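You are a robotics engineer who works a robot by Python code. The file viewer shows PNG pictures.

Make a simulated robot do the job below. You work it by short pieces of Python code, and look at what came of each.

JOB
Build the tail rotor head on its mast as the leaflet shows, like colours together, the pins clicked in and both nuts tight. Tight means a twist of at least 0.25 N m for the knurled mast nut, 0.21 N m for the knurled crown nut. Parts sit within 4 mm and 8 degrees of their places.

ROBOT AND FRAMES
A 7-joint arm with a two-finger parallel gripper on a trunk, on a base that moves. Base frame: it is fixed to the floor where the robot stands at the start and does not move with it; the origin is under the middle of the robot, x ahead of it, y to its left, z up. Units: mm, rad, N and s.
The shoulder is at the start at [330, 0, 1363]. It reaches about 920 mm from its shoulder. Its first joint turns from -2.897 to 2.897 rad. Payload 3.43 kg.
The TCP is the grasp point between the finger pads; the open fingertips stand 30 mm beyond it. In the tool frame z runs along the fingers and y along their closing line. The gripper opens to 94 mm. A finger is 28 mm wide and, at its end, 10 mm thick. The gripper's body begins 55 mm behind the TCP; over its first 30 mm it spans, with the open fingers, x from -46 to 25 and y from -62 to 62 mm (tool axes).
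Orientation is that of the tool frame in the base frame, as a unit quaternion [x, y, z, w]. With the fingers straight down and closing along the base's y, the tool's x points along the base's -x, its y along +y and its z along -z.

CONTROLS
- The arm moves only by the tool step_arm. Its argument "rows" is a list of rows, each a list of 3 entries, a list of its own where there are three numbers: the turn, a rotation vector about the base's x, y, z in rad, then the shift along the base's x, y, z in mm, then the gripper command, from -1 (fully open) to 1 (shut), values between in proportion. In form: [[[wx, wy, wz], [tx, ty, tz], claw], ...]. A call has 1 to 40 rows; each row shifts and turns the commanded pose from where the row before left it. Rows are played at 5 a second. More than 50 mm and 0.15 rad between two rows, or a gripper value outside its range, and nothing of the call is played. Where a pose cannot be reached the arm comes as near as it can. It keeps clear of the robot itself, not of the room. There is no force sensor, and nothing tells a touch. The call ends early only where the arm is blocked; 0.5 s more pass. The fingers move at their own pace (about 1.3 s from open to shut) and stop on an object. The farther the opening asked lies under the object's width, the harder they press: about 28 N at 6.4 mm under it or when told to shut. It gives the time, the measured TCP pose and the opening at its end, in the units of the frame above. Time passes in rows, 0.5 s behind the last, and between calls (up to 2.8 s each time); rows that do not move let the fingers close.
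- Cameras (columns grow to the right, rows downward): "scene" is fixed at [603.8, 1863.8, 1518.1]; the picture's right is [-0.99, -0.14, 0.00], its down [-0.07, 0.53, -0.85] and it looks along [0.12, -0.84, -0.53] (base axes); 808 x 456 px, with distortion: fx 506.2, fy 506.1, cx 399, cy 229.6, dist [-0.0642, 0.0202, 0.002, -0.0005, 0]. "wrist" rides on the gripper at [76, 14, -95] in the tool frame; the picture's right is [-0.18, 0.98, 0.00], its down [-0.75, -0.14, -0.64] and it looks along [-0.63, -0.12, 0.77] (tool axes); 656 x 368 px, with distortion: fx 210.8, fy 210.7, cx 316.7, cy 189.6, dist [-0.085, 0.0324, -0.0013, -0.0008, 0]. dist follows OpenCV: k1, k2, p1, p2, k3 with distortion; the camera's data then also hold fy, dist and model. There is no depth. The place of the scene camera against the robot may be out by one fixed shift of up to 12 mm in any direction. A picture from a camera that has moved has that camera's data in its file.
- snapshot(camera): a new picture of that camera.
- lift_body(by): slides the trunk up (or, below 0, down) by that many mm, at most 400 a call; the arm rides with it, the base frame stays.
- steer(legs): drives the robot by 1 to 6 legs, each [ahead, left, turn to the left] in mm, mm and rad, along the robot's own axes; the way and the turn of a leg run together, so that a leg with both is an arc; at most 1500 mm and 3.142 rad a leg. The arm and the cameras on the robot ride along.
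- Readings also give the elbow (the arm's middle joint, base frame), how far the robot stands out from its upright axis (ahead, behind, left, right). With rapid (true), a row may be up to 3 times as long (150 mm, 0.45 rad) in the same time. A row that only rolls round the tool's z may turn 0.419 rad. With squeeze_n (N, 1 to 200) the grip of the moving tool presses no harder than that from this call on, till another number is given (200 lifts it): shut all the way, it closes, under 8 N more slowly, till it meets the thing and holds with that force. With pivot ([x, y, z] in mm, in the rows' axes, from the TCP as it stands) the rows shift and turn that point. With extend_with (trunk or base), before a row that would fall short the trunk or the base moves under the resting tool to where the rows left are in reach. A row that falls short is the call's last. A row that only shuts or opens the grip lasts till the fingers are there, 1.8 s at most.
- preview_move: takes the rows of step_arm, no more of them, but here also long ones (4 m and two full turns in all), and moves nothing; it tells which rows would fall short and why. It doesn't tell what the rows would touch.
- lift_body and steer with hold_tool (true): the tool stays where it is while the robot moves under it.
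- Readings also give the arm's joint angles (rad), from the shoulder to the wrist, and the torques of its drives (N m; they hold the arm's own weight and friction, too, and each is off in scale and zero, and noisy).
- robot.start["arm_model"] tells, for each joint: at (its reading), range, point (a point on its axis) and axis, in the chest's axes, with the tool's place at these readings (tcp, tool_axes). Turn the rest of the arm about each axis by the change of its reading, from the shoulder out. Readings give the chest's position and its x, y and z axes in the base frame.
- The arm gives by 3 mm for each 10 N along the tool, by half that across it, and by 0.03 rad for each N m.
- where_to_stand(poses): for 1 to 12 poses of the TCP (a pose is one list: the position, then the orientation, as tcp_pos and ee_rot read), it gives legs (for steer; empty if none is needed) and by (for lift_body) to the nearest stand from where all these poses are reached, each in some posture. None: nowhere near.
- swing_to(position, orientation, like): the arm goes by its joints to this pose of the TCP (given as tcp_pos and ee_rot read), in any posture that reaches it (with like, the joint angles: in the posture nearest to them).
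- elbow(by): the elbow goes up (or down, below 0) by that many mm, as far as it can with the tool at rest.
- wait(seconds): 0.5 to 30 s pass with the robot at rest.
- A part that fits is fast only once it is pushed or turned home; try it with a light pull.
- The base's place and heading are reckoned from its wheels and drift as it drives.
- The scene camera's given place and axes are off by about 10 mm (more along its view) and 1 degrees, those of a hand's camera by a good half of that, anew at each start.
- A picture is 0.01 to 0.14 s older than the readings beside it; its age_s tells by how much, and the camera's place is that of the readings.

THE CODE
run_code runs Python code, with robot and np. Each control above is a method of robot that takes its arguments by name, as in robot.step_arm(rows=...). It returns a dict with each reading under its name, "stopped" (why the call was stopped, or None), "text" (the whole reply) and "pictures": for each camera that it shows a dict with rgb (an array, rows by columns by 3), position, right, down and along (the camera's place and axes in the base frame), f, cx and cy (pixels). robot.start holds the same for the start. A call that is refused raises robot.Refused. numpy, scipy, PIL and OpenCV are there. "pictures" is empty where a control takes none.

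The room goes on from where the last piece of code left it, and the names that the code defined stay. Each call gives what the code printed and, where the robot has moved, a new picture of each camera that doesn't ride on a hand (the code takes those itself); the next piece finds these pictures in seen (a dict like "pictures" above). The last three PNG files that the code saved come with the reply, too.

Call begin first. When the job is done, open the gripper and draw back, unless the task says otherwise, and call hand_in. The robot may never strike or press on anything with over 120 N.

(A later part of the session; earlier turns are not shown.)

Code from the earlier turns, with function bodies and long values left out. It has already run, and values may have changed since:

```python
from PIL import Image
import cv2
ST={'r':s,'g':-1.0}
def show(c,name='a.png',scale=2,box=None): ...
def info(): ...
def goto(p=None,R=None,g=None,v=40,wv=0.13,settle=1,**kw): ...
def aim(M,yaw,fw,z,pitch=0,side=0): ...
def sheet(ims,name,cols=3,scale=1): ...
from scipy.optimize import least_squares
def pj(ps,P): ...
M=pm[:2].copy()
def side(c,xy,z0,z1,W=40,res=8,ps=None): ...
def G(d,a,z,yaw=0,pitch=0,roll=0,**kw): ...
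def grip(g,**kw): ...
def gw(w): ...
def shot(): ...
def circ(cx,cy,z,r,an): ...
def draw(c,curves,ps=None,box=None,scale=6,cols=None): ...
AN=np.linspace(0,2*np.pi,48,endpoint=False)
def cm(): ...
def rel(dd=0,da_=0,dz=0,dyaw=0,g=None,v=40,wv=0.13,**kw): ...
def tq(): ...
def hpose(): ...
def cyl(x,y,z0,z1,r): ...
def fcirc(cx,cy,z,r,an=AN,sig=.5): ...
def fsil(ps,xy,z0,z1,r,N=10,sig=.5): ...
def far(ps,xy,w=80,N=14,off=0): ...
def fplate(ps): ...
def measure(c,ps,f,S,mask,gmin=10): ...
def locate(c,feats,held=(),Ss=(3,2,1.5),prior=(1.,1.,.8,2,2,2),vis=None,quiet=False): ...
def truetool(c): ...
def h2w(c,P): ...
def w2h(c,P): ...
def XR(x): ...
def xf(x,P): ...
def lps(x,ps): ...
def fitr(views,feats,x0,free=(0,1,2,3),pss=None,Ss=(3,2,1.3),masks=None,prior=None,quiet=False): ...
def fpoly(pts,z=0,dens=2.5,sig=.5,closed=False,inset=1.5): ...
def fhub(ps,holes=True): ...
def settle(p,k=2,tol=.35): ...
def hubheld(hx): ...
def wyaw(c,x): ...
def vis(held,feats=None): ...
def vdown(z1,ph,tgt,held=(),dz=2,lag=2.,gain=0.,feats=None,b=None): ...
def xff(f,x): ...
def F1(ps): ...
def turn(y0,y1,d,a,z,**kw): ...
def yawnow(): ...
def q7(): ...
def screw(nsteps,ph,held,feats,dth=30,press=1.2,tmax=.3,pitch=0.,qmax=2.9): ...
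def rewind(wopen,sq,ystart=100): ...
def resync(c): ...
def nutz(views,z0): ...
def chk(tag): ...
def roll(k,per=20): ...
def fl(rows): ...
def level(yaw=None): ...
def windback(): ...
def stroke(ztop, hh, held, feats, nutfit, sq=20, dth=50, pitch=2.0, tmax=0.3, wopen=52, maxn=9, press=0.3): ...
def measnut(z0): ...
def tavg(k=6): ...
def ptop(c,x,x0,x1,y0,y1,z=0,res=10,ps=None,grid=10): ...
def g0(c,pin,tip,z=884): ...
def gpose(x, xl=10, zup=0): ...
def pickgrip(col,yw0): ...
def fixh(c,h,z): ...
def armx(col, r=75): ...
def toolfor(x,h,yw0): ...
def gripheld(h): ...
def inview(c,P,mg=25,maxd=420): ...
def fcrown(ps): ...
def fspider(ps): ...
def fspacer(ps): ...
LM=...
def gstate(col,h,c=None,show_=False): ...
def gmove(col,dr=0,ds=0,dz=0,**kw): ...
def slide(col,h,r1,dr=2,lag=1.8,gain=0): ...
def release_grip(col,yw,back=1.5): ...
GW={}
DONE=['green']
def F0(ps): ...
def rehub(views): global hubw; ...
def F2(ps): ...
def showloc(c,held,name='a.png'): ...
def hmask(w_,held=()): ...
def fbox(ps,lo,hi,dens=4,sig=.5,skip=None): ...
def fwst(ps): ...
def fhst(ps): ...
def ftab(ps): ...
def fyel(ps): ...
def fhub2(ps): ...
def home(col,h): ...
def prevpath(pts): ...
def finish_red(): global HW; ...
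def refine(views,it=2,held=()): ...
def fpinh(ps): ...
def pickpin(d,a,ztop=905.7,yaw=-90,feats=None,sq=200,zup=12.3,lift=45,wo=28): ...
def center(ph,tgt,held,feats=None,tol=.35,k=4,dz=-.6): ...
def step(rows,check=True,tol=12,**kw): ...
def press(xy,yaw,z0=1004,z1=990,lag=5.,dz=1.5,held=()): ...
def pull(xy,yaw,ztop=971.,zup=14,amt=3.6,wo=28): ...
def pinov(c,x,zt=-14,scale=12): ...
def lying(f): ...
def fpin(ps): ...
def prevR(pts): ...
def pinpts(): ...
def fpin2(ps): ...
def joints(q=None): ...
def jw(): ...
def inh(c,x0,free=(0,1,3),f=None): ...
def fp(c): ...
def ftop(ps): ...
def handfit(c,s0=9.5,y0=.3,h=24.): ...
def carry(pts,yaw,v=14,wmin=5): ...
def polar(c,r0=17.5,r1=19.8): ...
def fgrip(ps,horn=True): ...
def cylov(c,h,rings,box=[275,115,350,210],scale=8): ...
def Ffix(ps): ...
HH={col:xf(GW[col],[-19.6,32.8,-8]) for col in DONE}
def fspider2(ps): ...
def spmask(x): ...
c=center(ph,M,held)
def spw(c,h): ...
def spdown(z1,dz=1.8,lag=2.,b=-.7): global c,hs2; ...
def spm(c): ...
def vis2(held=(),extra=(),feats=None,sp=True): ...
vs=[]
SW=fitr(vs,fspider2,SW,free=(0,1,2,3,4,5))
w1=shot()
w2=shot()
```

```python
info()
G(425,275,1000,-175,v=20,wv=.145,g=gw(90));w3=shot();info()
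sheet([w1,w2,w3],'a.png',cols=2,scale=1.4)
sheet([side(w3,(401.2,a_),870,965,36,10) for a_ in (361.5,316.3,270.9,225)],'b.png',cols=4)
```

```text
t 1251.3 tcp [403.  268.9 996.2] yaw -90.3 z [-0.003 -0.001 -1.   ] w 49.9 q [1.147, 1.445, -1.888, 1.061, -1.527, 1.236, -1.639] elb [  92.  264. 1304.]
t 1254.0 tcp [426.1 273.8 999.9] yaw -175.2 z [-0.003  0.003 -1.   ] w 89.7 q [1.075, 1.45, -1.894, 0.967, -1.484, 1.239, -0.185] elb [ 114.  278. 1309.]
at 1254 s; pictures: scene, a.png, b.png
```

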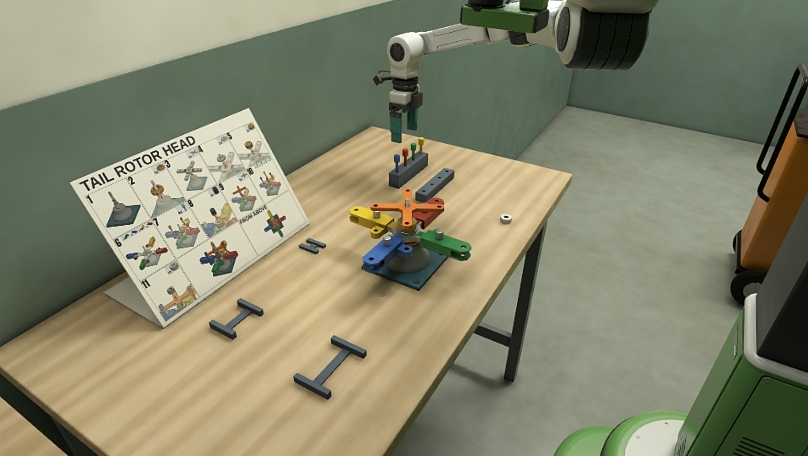

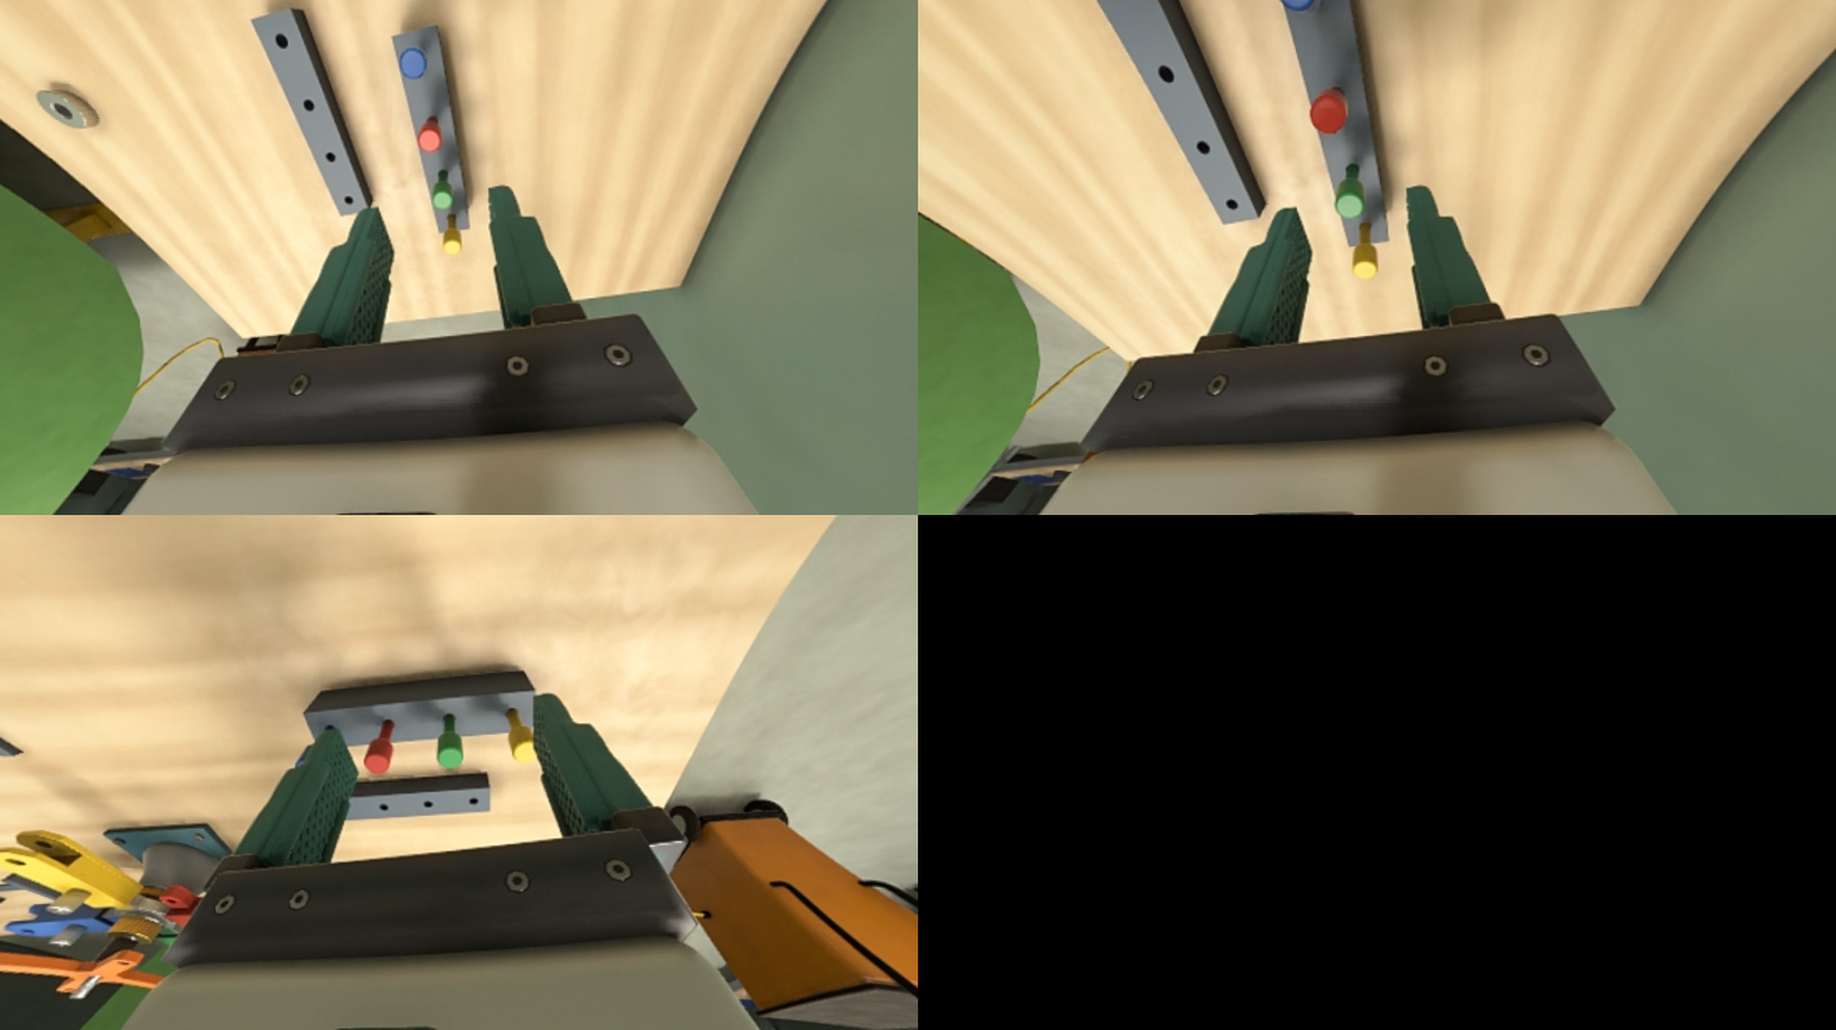

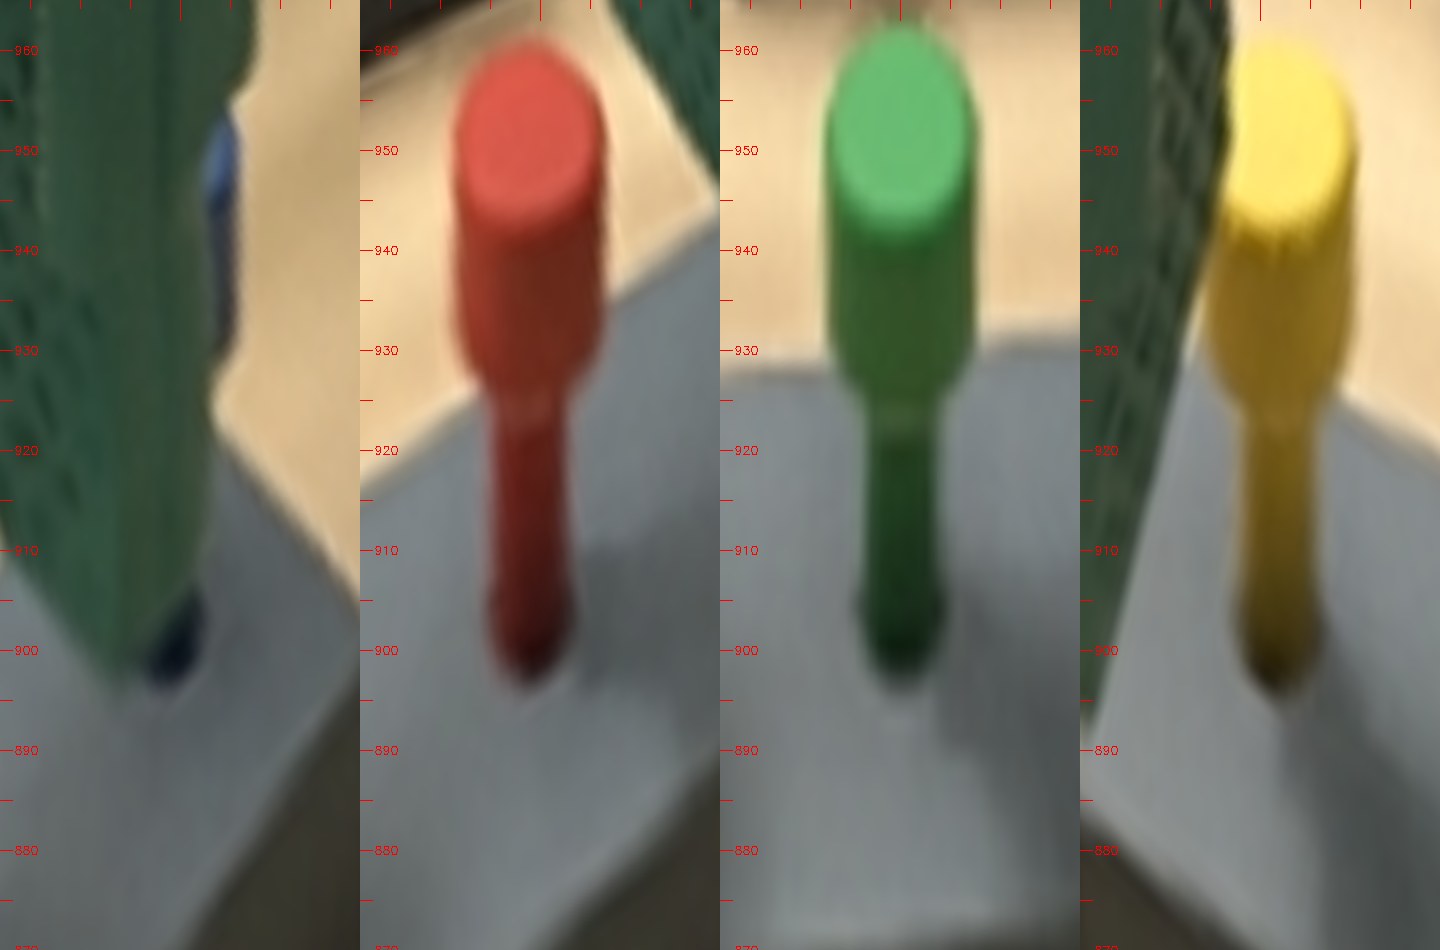

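```python
def flink(ps): return [fcirc(0,0,-.5,7.3,far(ps,(0,0),75,14),.4)]+fsil(ps,(0,0),-16,-3,7.5,5,.5)+fsil(ps,(0,0),-42,-29,3.75,6,.5)
LK={}
for col,a_ in (('red',316.3),('green',270.9),('yellow',225.)):
    LK[col]=fitr([w1,w2,w3],flink,[401,a_,949.5],free=(0,1,2),Ss=(3,2,1.3))
LK['blue']=np.r_[LK['red'][0],LK['red'][1]+45.3,LK['red'][2],0,0,0]
zl=np.mean([LK[k][2] for k in ('red','green','yellow')]);print(zl)
G(401,271,1000,-90,v=20,wv=.145,g=gw(30))
c0,cg,c2=pickpin(*LK['green'][:2],ztop=zl,feats=flink,sq=20,zup=11.5,lift=62)
ims=[cv2.resize(k['rgb'][95:205,285:340],None,fx=10,fy=10,interpolation=cv2.INTER_CUBIC) for k in (c0,cg,c2)]
Image.fromarray(np.hstack(ims)).save('b.png');info()
```

```text
fit [399.67 315.8  951.5 ] [0. 0. 0.] med 0.31 n 77
fit [399.16 271.18 950.82] [0. 0. 0.] med 0.29 n 96
fit [399.58 226.5  951.36] [0. 0. 0.] med 0.22 n 98
951.2257025794037
fit [399.84 272.6  951.23] [0. 0. 0.] med 0.28 n 31
fit [  1.89  -2.59 -11.5 ] [0. 0. 0.] med 0.19 n 29
fit [  0.09   0.63 -11.5 ] [0. 0. 0.] med 0.24 n 33
w 15.0 z -9.974297420596372 [ 0.72 22.32 10.43  1.66  1.05  0.12 -0.04]
[ 1.51 22.72 10.53  1.3   1.11  0.18 -0.03] [ 2.514 -1.135 -2.4  ]
15.0
t 1264.9 tcp [ 398.1  269.7 1024.2] yaw -90.2 z [-0.001  0.003 -1.   ] w 15.0 q [1.18, 1.494, -1.862, 1.131, -1.513, 1.278, -1.611] elb [  85.  256. 1324.]
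at 1265 s; pictures: scene, b.png
```

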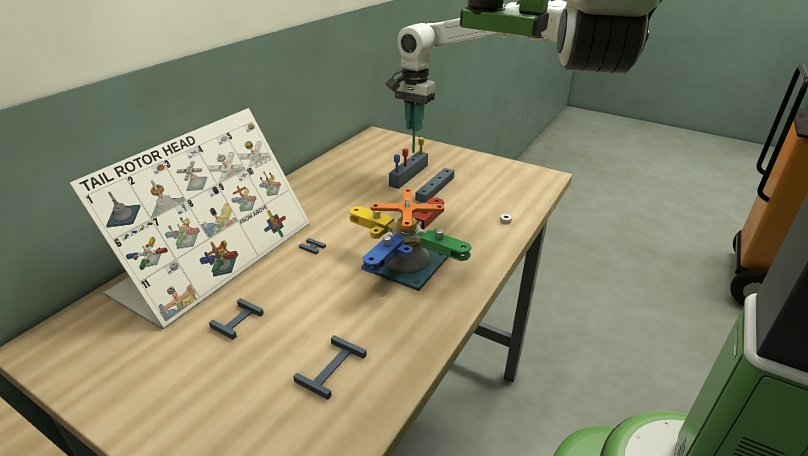

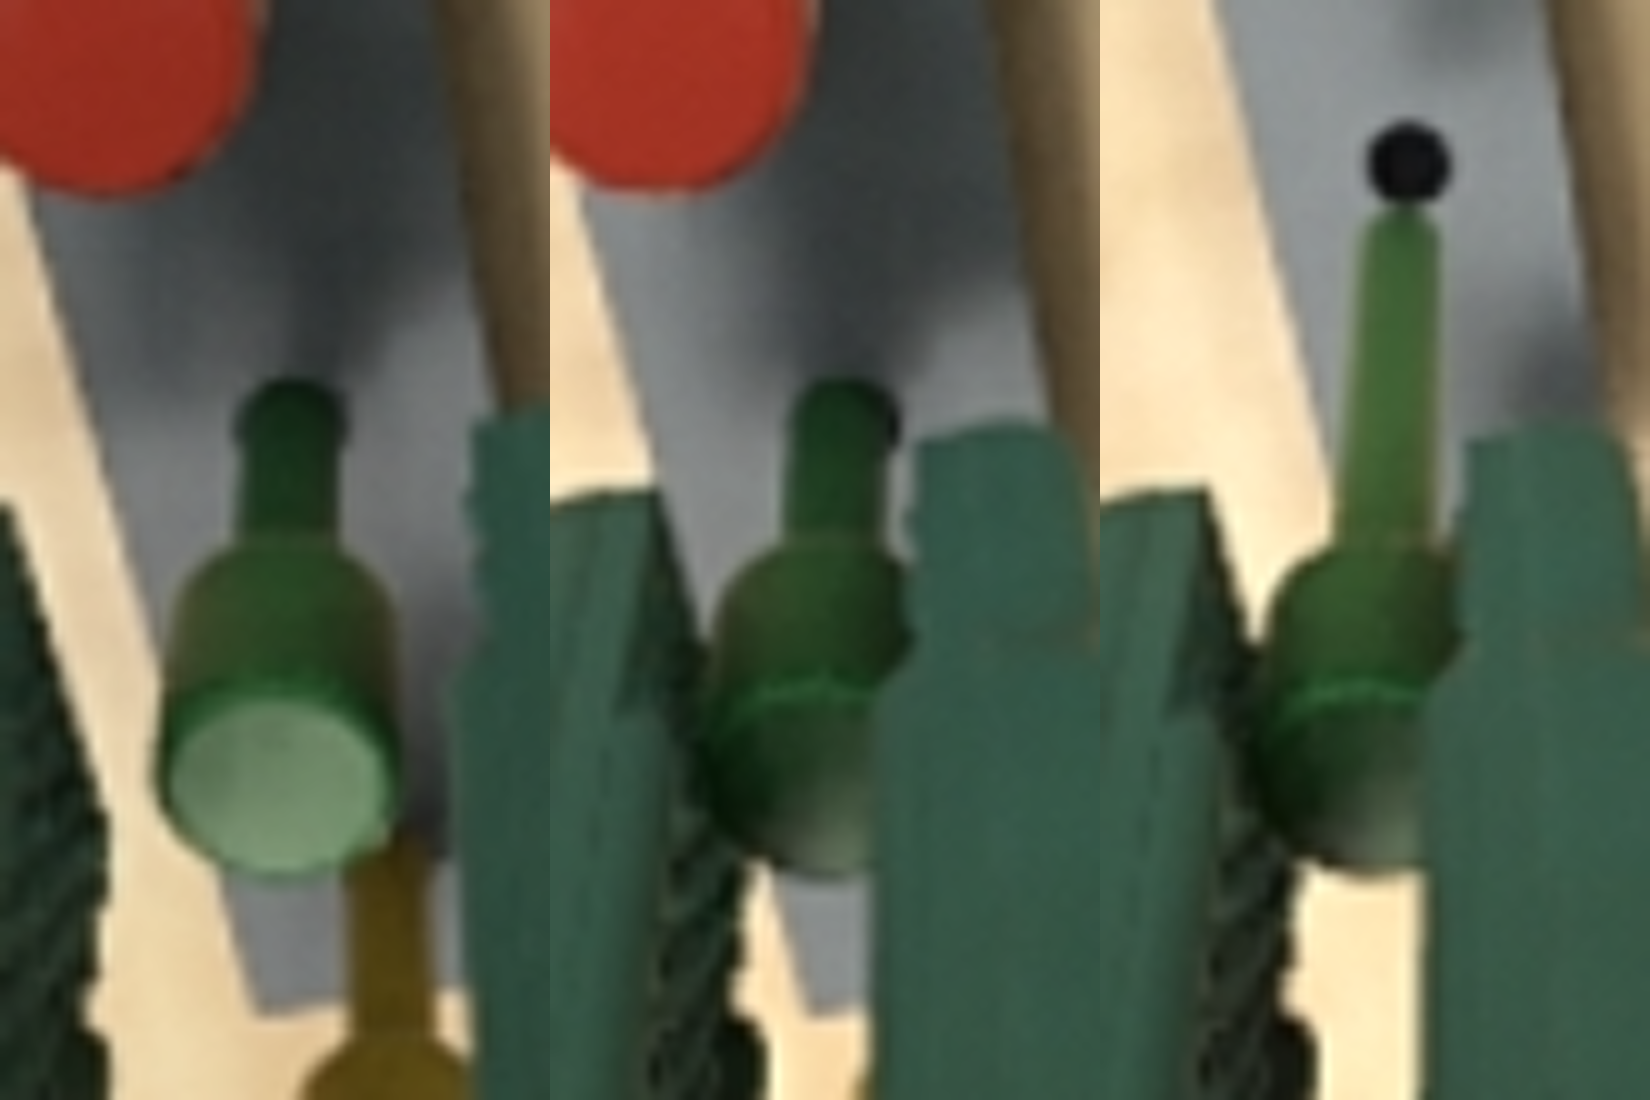

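```python
def flinkh(L):
    def f(ps): return [fcirc(0,0,-.5,7.4,far(ps,(0,0),45,10),.4),fcirc(0,0,-18,7.6,np.r_[far(ps,(0,0),12,4,125),far(ps,(0,0),12,4,-125)],.5)]+fsil(ps,(0,0),-L+5,-34,3.75,16,.3)
    return f
def linkfit(c,z=-11.5,L=88,x0=None,quiet=False):
    m=np.zeros((368,656),np.uint8)
    x=fitr([c],flinkh(L),[0,.4,z] if x0 is None else x0,free=(0,1,4),pss=[hpose()],masks=[m],Ss=(2.5,1.5,1.2),quiet=quiet)
    l=lps(x,hpose());Ls=[]
    for r in (3.0,):
        LL=L
        for S in (4,2,1.3):
            f=fcirc(0,0,-LL,r,far(l,(0,0),25,7,180));P,U,N,sg=measure(c,l,f,S,m,gmin=4)
            LL=least_squares(lambda y:((pj(l,np.c_[P[:,:2],np.full(len(P),-y[0])])-U)*N).sum(1),[LL]).x[0]
        Ls.append(round(LL,2))
    if not quiet: print('L',Ls)
    return x,Ls[0]
def linkov(c,x,L,scale=10): return draw(c,[xf(x,circ(0,0,z,r,AN)) for z,r in ((-.5,7.4),(-18,7.6),(-L,3.))]+[xf(x,k['P']) for k in fsil(lps(x,hpose()),(0,0),-L,-25,3.75,25)],hpose(),box=[285,95,340,205],scale=scale)
hl,L=linkfit(c2)
x_=fitr([c0],flink,[0,.4,-11.5],free=(0,1,2),pss=[hpose()])
Image.fromarray(linkov(c2,hl,L)).save('a.png')
```

```text
fit [  0.45   0.06 -11.5 ] [0.   0.62 0.  ] med 0.12 n 45
L [np.float64(92.26)]
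fit [-1.92  1.12 -8.78] [0. 0. 0.] med 0.15 n 34
at 1265 s; pictures: a.png
```

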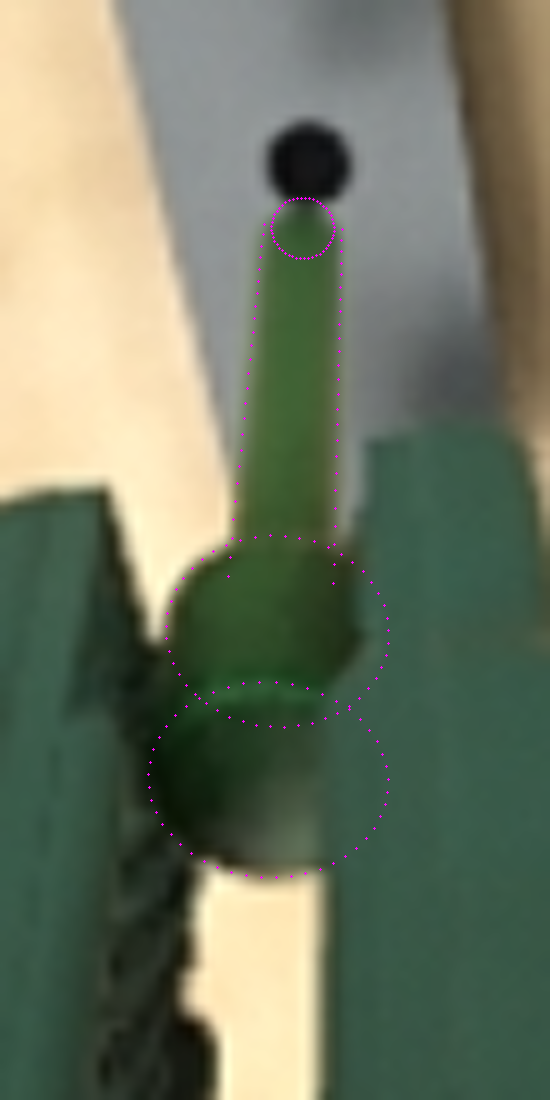

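```python
def SH(col):
    k=['yellow','blue','green','red'].index(col);return xf(SW,[64.2*np.cos(k*np.pi/2),64.2*np.sin(k*np.pi/2),0])
tg=SH('green')[:2]
prevpath([(360,330,1050,-90),(300,470,1118,-50),(150,560,1118,10),(*tg,1118,29.6),(*tg,1030,29.6)])
carry([(365,300,1040,-90),(340,440,1060,-75)],0)
c=shot();hl,L=linkfit(c,z=-10.8);Image.fromarray(linkov(c,hl,L)).save('a.png')
```

```text
8 every row is in reach
[ 365  300 1040  -90] 15.0
[ 340  440 1060  -75] 15.0
fit [ -0.11   0.29 -10.8 ] [0.   0.48 0.  ] med 0.11 n 45
L [np.float64(88.51)]
at 1269 s; pictures: scene, a.png
```

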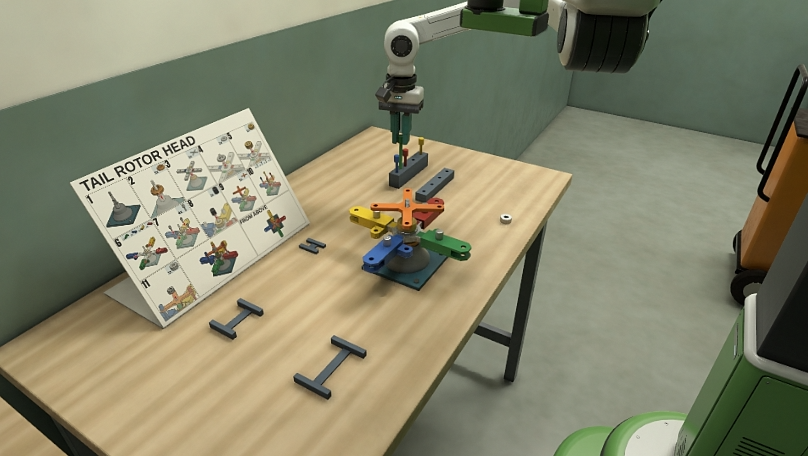

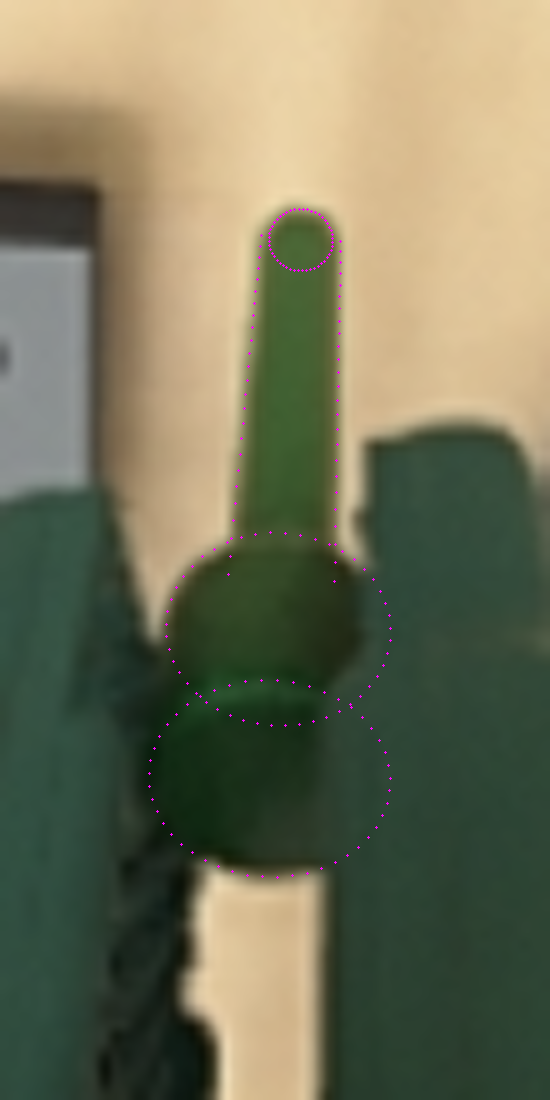

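```python
ph=xf(hl,[0,0,-L]);lheld=[xf(hl,cyl(0,0,-19,1,8.6)),xf(hl,cyl(0,0,-L-1,-18,4.8))];print(ph)
carry([(300,480,1122,-50),(160,560,1122,10),(*tg,1122,29.6),(*tg,1111,29.6)],0)
LINKS=[]
def lmasks(): return [cyl(*SH(k)[:2],1003,1023,8.6) for k in LINKS]+[cyl(*SH(k)[:2],940,1003,4.6) for k in LINKS]
def Fsp(ps):
    o=[fplate(ps)]
    for k,(f,x) in LM.items():
        if k!='spider': o+=[xff(g,x) for g in f(lps(x,ps))]
    for col in DONE: o+=[xff(g,GW[col]) for g in fgrip(None)]
    return o
def vis3(held,fitsp=True):
    global SW
    c=vis2(held,lmasks(),Fsp)
    ex=[np.array([w2h(c,p) for p in P]) for P in lmasks()];ex=[P for P in ex if (((P-hpose()[1])@hpose()[0])[:,2]>8).all()]
    if fitsp:
        c['SW']=fitr([c],fspider2,SW,free=(0,1,3),masks=[hmask(c['w'],list(held)+ex)],Ss=(2.5,1.5),quiet=True)
    return c
def shc(c,col):
    k=['yellow','blue','green','red'].index(col);return xf(c['SW'],[64.2*np.cos(k*np.pi/2),64.2*np.sin(k*np.pi/2),0])
for i in range(4):
    c=vis3(lheld);P=h2w(c,ph);er=shc(c,'green')[:2]-P[:2];print(er.round(2),P.round(1),(c['SW']-SW).round(3),c['dl'].round(1))
    if np.abs(er).max()<.35: break
    if i<3: rel(*(er*(.9 if i==0 else .6)),-.6)
showloc(c,lheld)
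```

```text
[ -0.113   1.036 -99.307]
[ 300  480 1122  -50] 15.0
[ 160  560 1122   10] 15.0
[ 143.  622. 1122.   30.] 15.0
[ 143.  622. 1111.   30.] 15.0
[-0.97 -1.06] [ 145.2  623.  1010.5] [0.869 0.582 0.    0.003 0.    0.   ] [ 0.7  0.2  0.2  2.4 -0.   1.7]
[ 0.33 -0.1 ] [ 143.8  622.  1009.9] [0.75  0.42  0.    0.002 0.    0.   ] [ 0.6 -0.5 -0.8  0.5  1.1  1.4]
at 1275 s; pictures: scene, a.png
```

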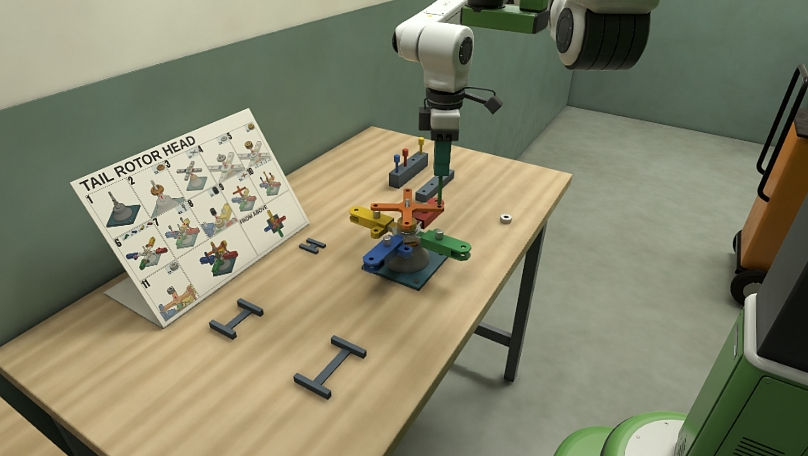

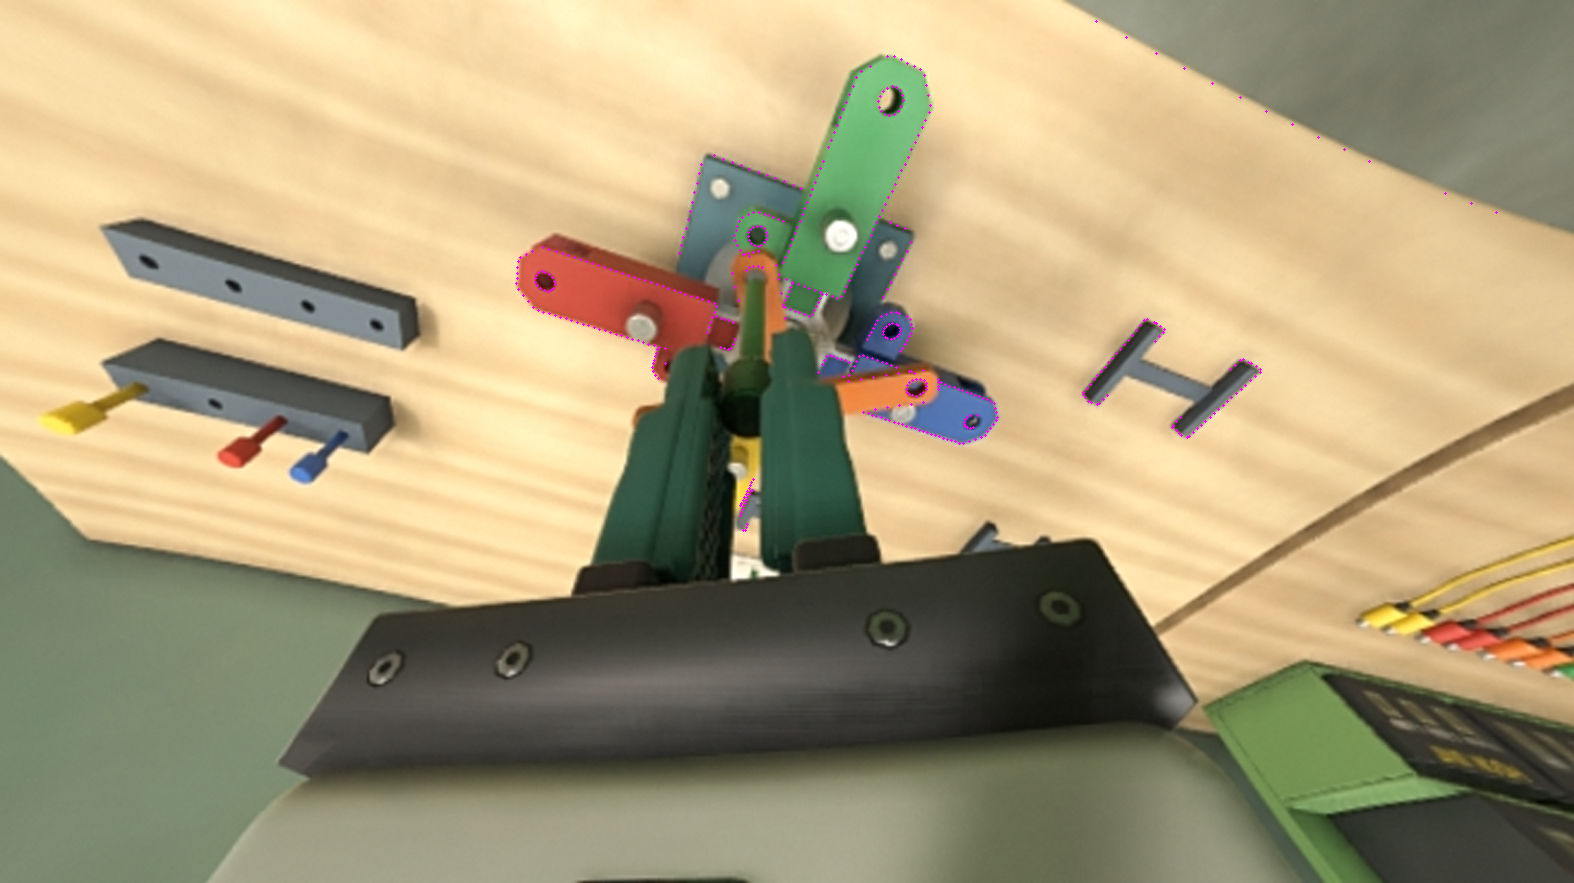

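```python
SW[2]=1003.7;SW[4:]=0;LM['spider']=(fspider2,SW)
def ldown(col,z1,dz=2.,lag=2.,gain=.5,b=None,tgt=None):
    global c
    while h2w(c,ph)[2]>z1+.6:
        rel(dz=-min(dz,h2w(c,ph)[2]-z1));c=vis3(lheld);P=h2w(c,ph);p=truetool(c)[1];l=p[2]-cm()[2]
        if b is None: b=float(np.clip(l,-1,1))
        t=shc(c,col)[:2] if tgt is None else tgt
        print('cmd %.1f'%cm()[2],'tip',(P-[*t,0]).round(2),'lag %.1f'%(l-b),'spider',(shc(c,col)-SH(col))[:2].round(1),ST['r']['width'],tq()[1:4])
        if l-b>lag: print('BLOCKED');return False
        if gain and np.abs(P[:2]-t).max()>.45: rel(*(t-P[:2])*gain,0)
    return True
def lcrop(c): return cv2.resize(c['rgb'][70:200,275:355],None,fx=8,fy=8,interpolation=cv2.INTER_CUBIC)
ok=ldown('green',1005,dz=2);i1=lcrop(c)
ok=ldown('green',992,dz=2.2,gain=.3);i2=lcrop(c)
Image.fromarray(np.hstack([i1,i2])).save('a.png')
```

```text
cmd 1108.4 tip [  -0.02    1.02 1007.97] lag -0.1 spider [0.6 0.2] 15.0 [12.29  8.8   2.66]
cmd 1106.4 tip [   1.14    0.31 1005.93] lag -0.2 spider [0.5 0. ] 15.0 [11.9   9.03  2.08]
cmd 1105.5 tip [  -0.27   -0.89 1005.2 ] lag -0.0 spider [0.6 0.2] 15.0 [12.58  9.27  2.72]
cmd 1103.3 tip [  -0.27   -0.26 1002.  ] lag -1.0 spider [ 0.7 -0.6] 15.0 [13.25  9.02  1.9 ]
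cmd 1101.1 tip [  -0.19   -0.41 1000.58] lag -0.2 spider [ 1.1 -0.5] 15.0 [12.67  8.99  2.91]
cmd 1098.9 tip [  0.46  -0.05 998.74] lag 0.1 spider [ 0.8 -0.8] 15.0 [13.09  9.1   2.21]
cmd 1096.7 tip [  0.4    0.49 996.78] lag 0.4 spider [ 0.7 -0.5] 15.0 [13.48  8.2   2.23]
cmd 1094.5 tip [ -0.29   0.07 993.92] lag -0.3 spider [ 0.8 -0.2] 15.0 [12.82  9.57  3.25]
cmd 1092.6 tip [ -0.03   0.04 992.2 ] lag -0.1 spider [ 0.6 -0.1] 15.0 [13.17  8.77  3.28]
at 1283 s; pictures: scene, a.png
```

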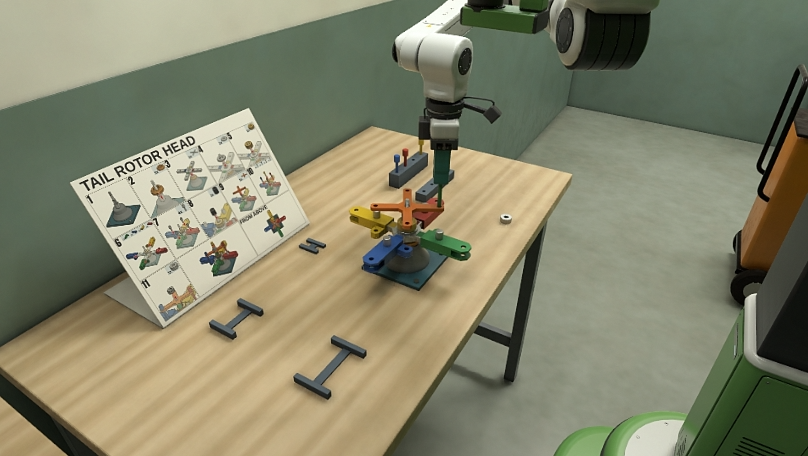

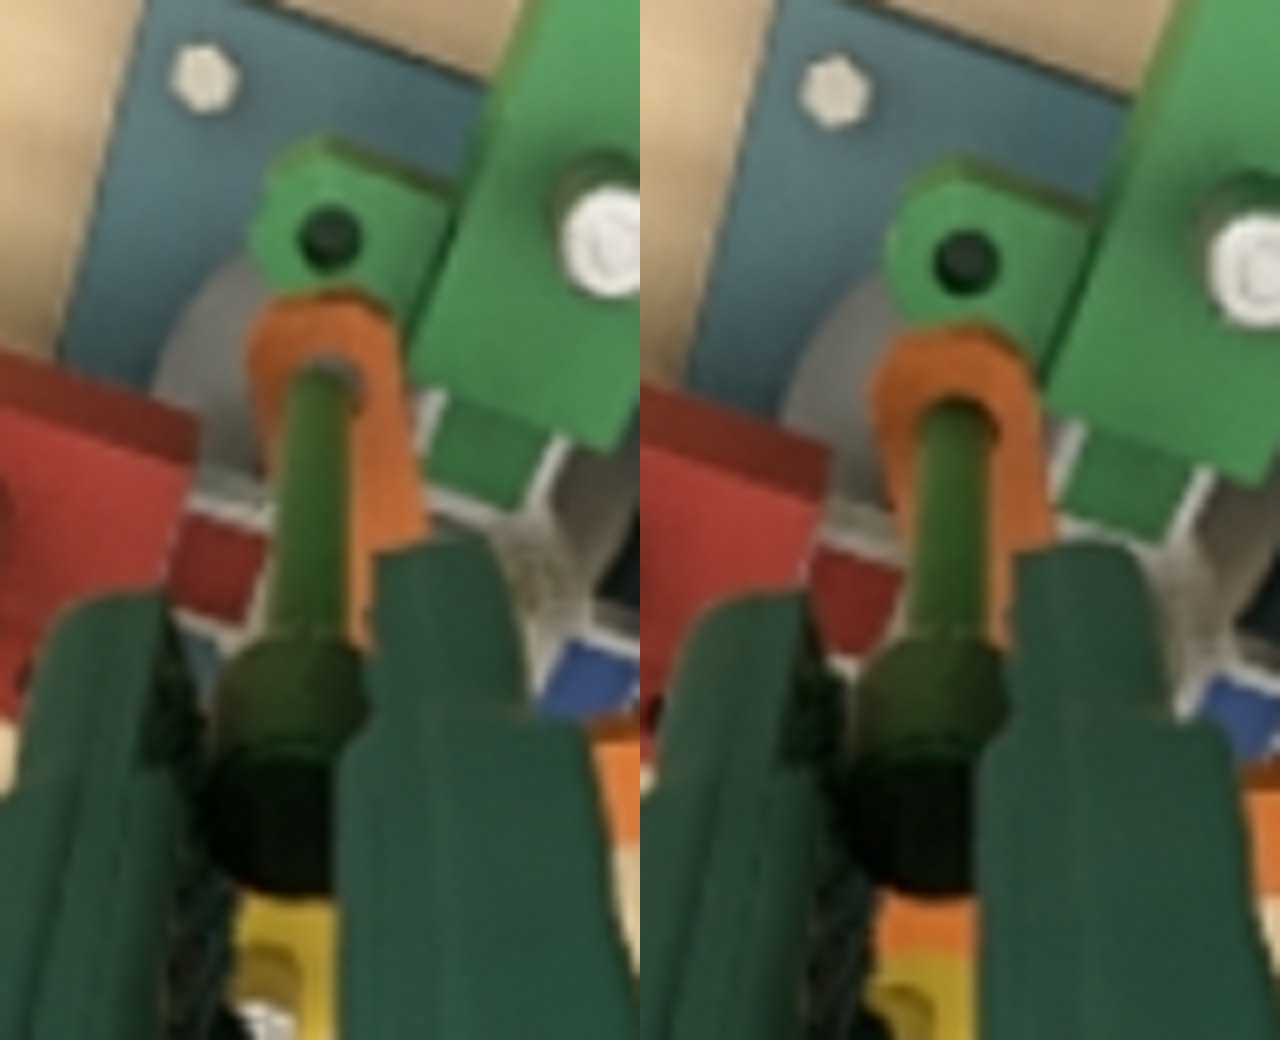

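```python
ok=ldown('green',952,dz=5,gain=.5,tgt=HH['green'][:2],lag=2.5);i1=lcrop(c)
if ok: ok=ldown('green',946.5,dz=2,gain=.5,tgt=HH['green'][:2],lag=2.5)
i2=lcrop(c);Image.fromarray(np.hstack([i1,i2])).save('a.png')
```

```text
cmd 1087.6 tip [  0.59  -0.63 986.96] lag -0.3 spider [ 0.4 -0.1] 15.0 [12.82  8.94  2.48]
cmd 1082.6 tip [  0.54   0.15 982.39] lag 0.1 spider [ 1.1 -0. ] 15.0 [12.79  9.13  2.69]
cmd 1077.6 tip [ -0.71  -0.35 977.39] lag 0.1 spider [0.4 0.5] 15.0 [13.61  8.78  3.57]
cmd 1072.6 tip [ -1.05  -0.02 972.78] lag 0.5 spider [0.1 0.4] 15.0 [13.27  8.59  3.05]
cmd 1067.6 tip [  0.35  -1.1  967.73] lag 0.4 spider [ 0.7 -0.5] 15.0 [12.55  8.42  3.04]
cmd 1062.6 tip [  0.27  -0.3  963.06] lag 0.8 spider [ 1.  -0.4] 15.0 [12.82  8.59  2.89]
cmd 1057.6 tip [ -0.65  -0.67 957.41] lag 0.1 spider [0.7 0.1] 15.0 [13.43  8.84  3.59]
cmd 1052.6 tip [ -0.03   0.28 951.77] lag -0.5 spider [0.9 0.3] 15.0 [13.21  8.4   3.22]
cmd 1050.6 tip [  0.12   0.33 950.09] lag -0.2 spider [0.6 0.4] 15.0 [12.59  8.79  3.39]
cmd 1048.6 tip [  0.62  -0.6  948.52] lag 0.2 spider [ 0.8 -0.2] 15.0 [13.04  8.92  3.4 ]
cmd 1046.6 tip [ -0.35   0.22 946.59] lag 0.3 spider [1.  0.2] 15.0 [12.64  8.84  3.65]
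at 1294 s; pictures: scene, a.png
```

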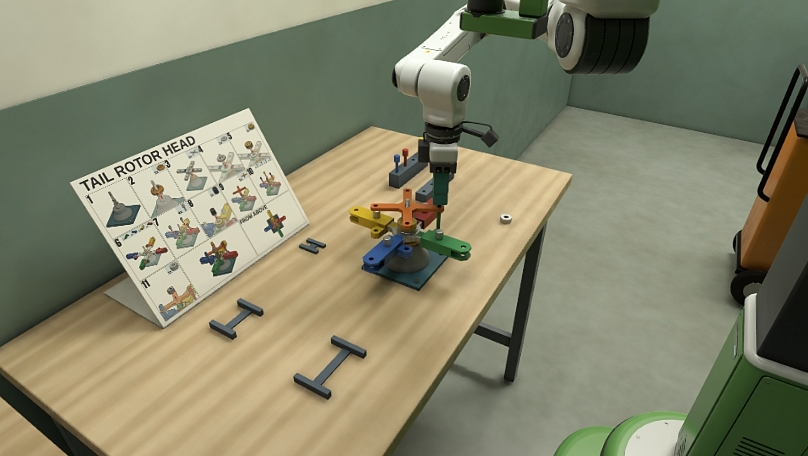

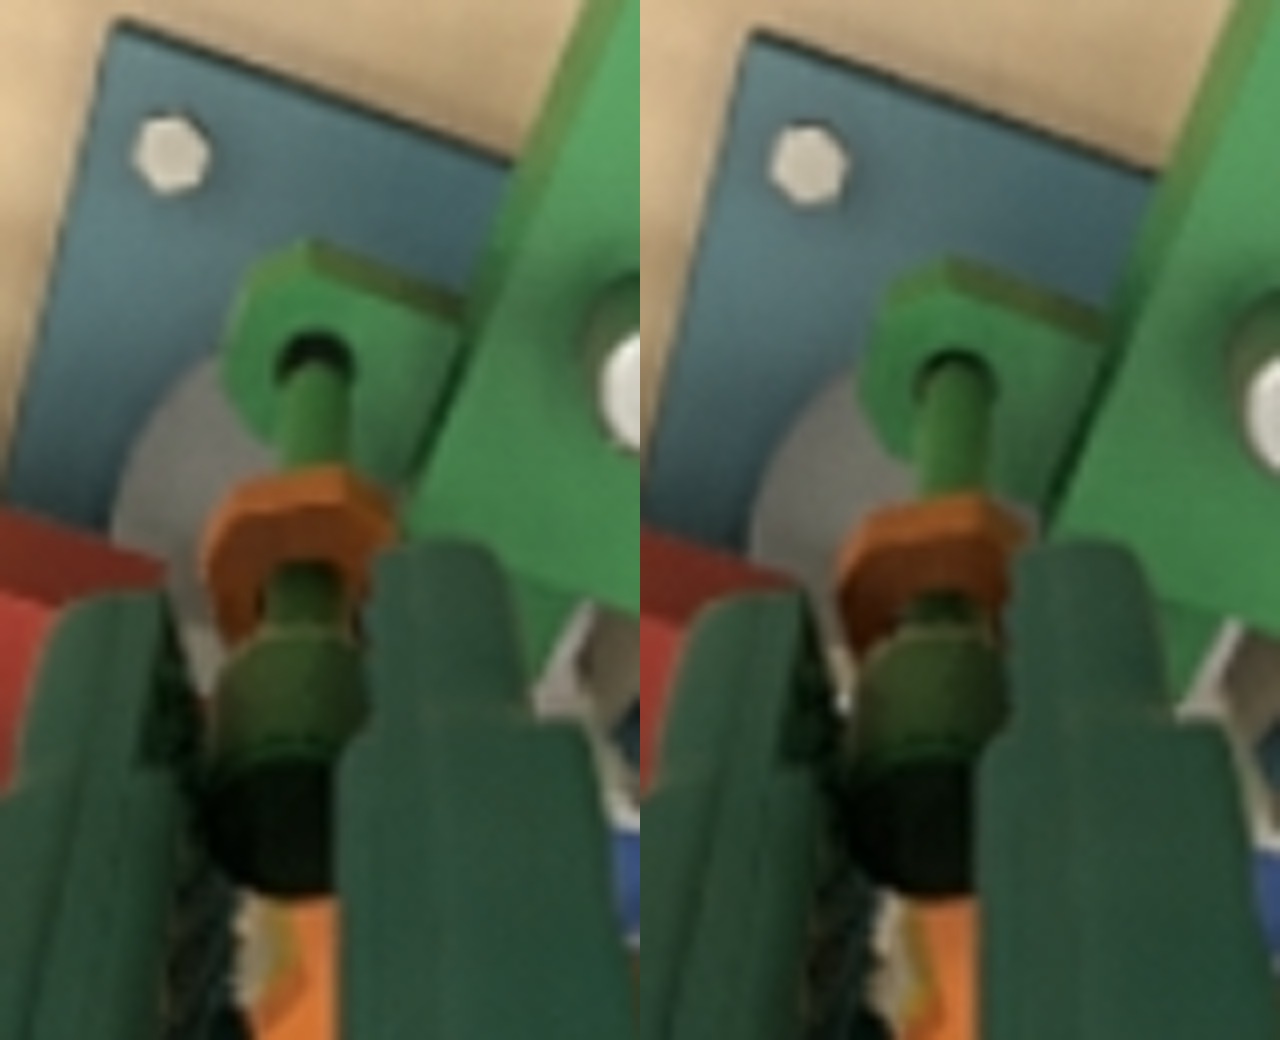

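```python
ok=ldown('green',934.2,dz=2,gain=0,tgt=HH['green'][:2],lag=2.);i1=lcrop(c)
if ok:
    grip(gw(28));c1=shot();rel(dz=35,v=8);LINKS.append('green');c=vis3([]);
    x=fitr([c],flink,[*SH('green')[:2],1022],free=(2,));print(c['SW']-SW)
    Image.fromarray(np.hstack([i1,lcrop(c1),lcrop(c)])).save('a.png');show(c,'b.png',2)
```

```text
cmd 1044.6 tip [ -0.13   0.09 944.52] lag 0.0 spider [1.  0.1] 15.0 [12.56  8.13  3.76]
cmd 1042.6 tip [ -0.16   0.9  943.56] lag 1.0 spider [0.6 0.5] 15.0 [13.19  9.06  3.56]
cmd 1040.6 tip [ -0.27   1.   940.86] lag 0.3 spider [0.8 0.5] 15.0 [13.91  8.19  3.73]
cmd 1038.6 tip [ -0.55   0.13 938.8 ] lag 0.3 spider [0.6 0.7] 15.0 [12.13  8.87  4.4 ]
cmd 1036.6 tip [ -0.4    0.16 936.58] lag 0.1 spider [0.6 0.7] 15.0 [12.69  9.09  3.85]
cmd 1034.6 tip [ -0.32   0.11 934.97] lag 0.4 spider [0.7 0.7] 15.0 [13.23  8.58  4.43]
cmd 1033.8 tip [ -0.12   0.13 934.52] lag 0.8 spider [0.7 0.7] 15.0 [12.49  8.74  3.32]
fit [ 143.29  621.55 1023.63] [0. 0. 0.] med 0.30 n 29
[0.694 0.525 0.    0.002 0.    0.   ]
at 1301 s; pictures: scene, a.png, b.png
```

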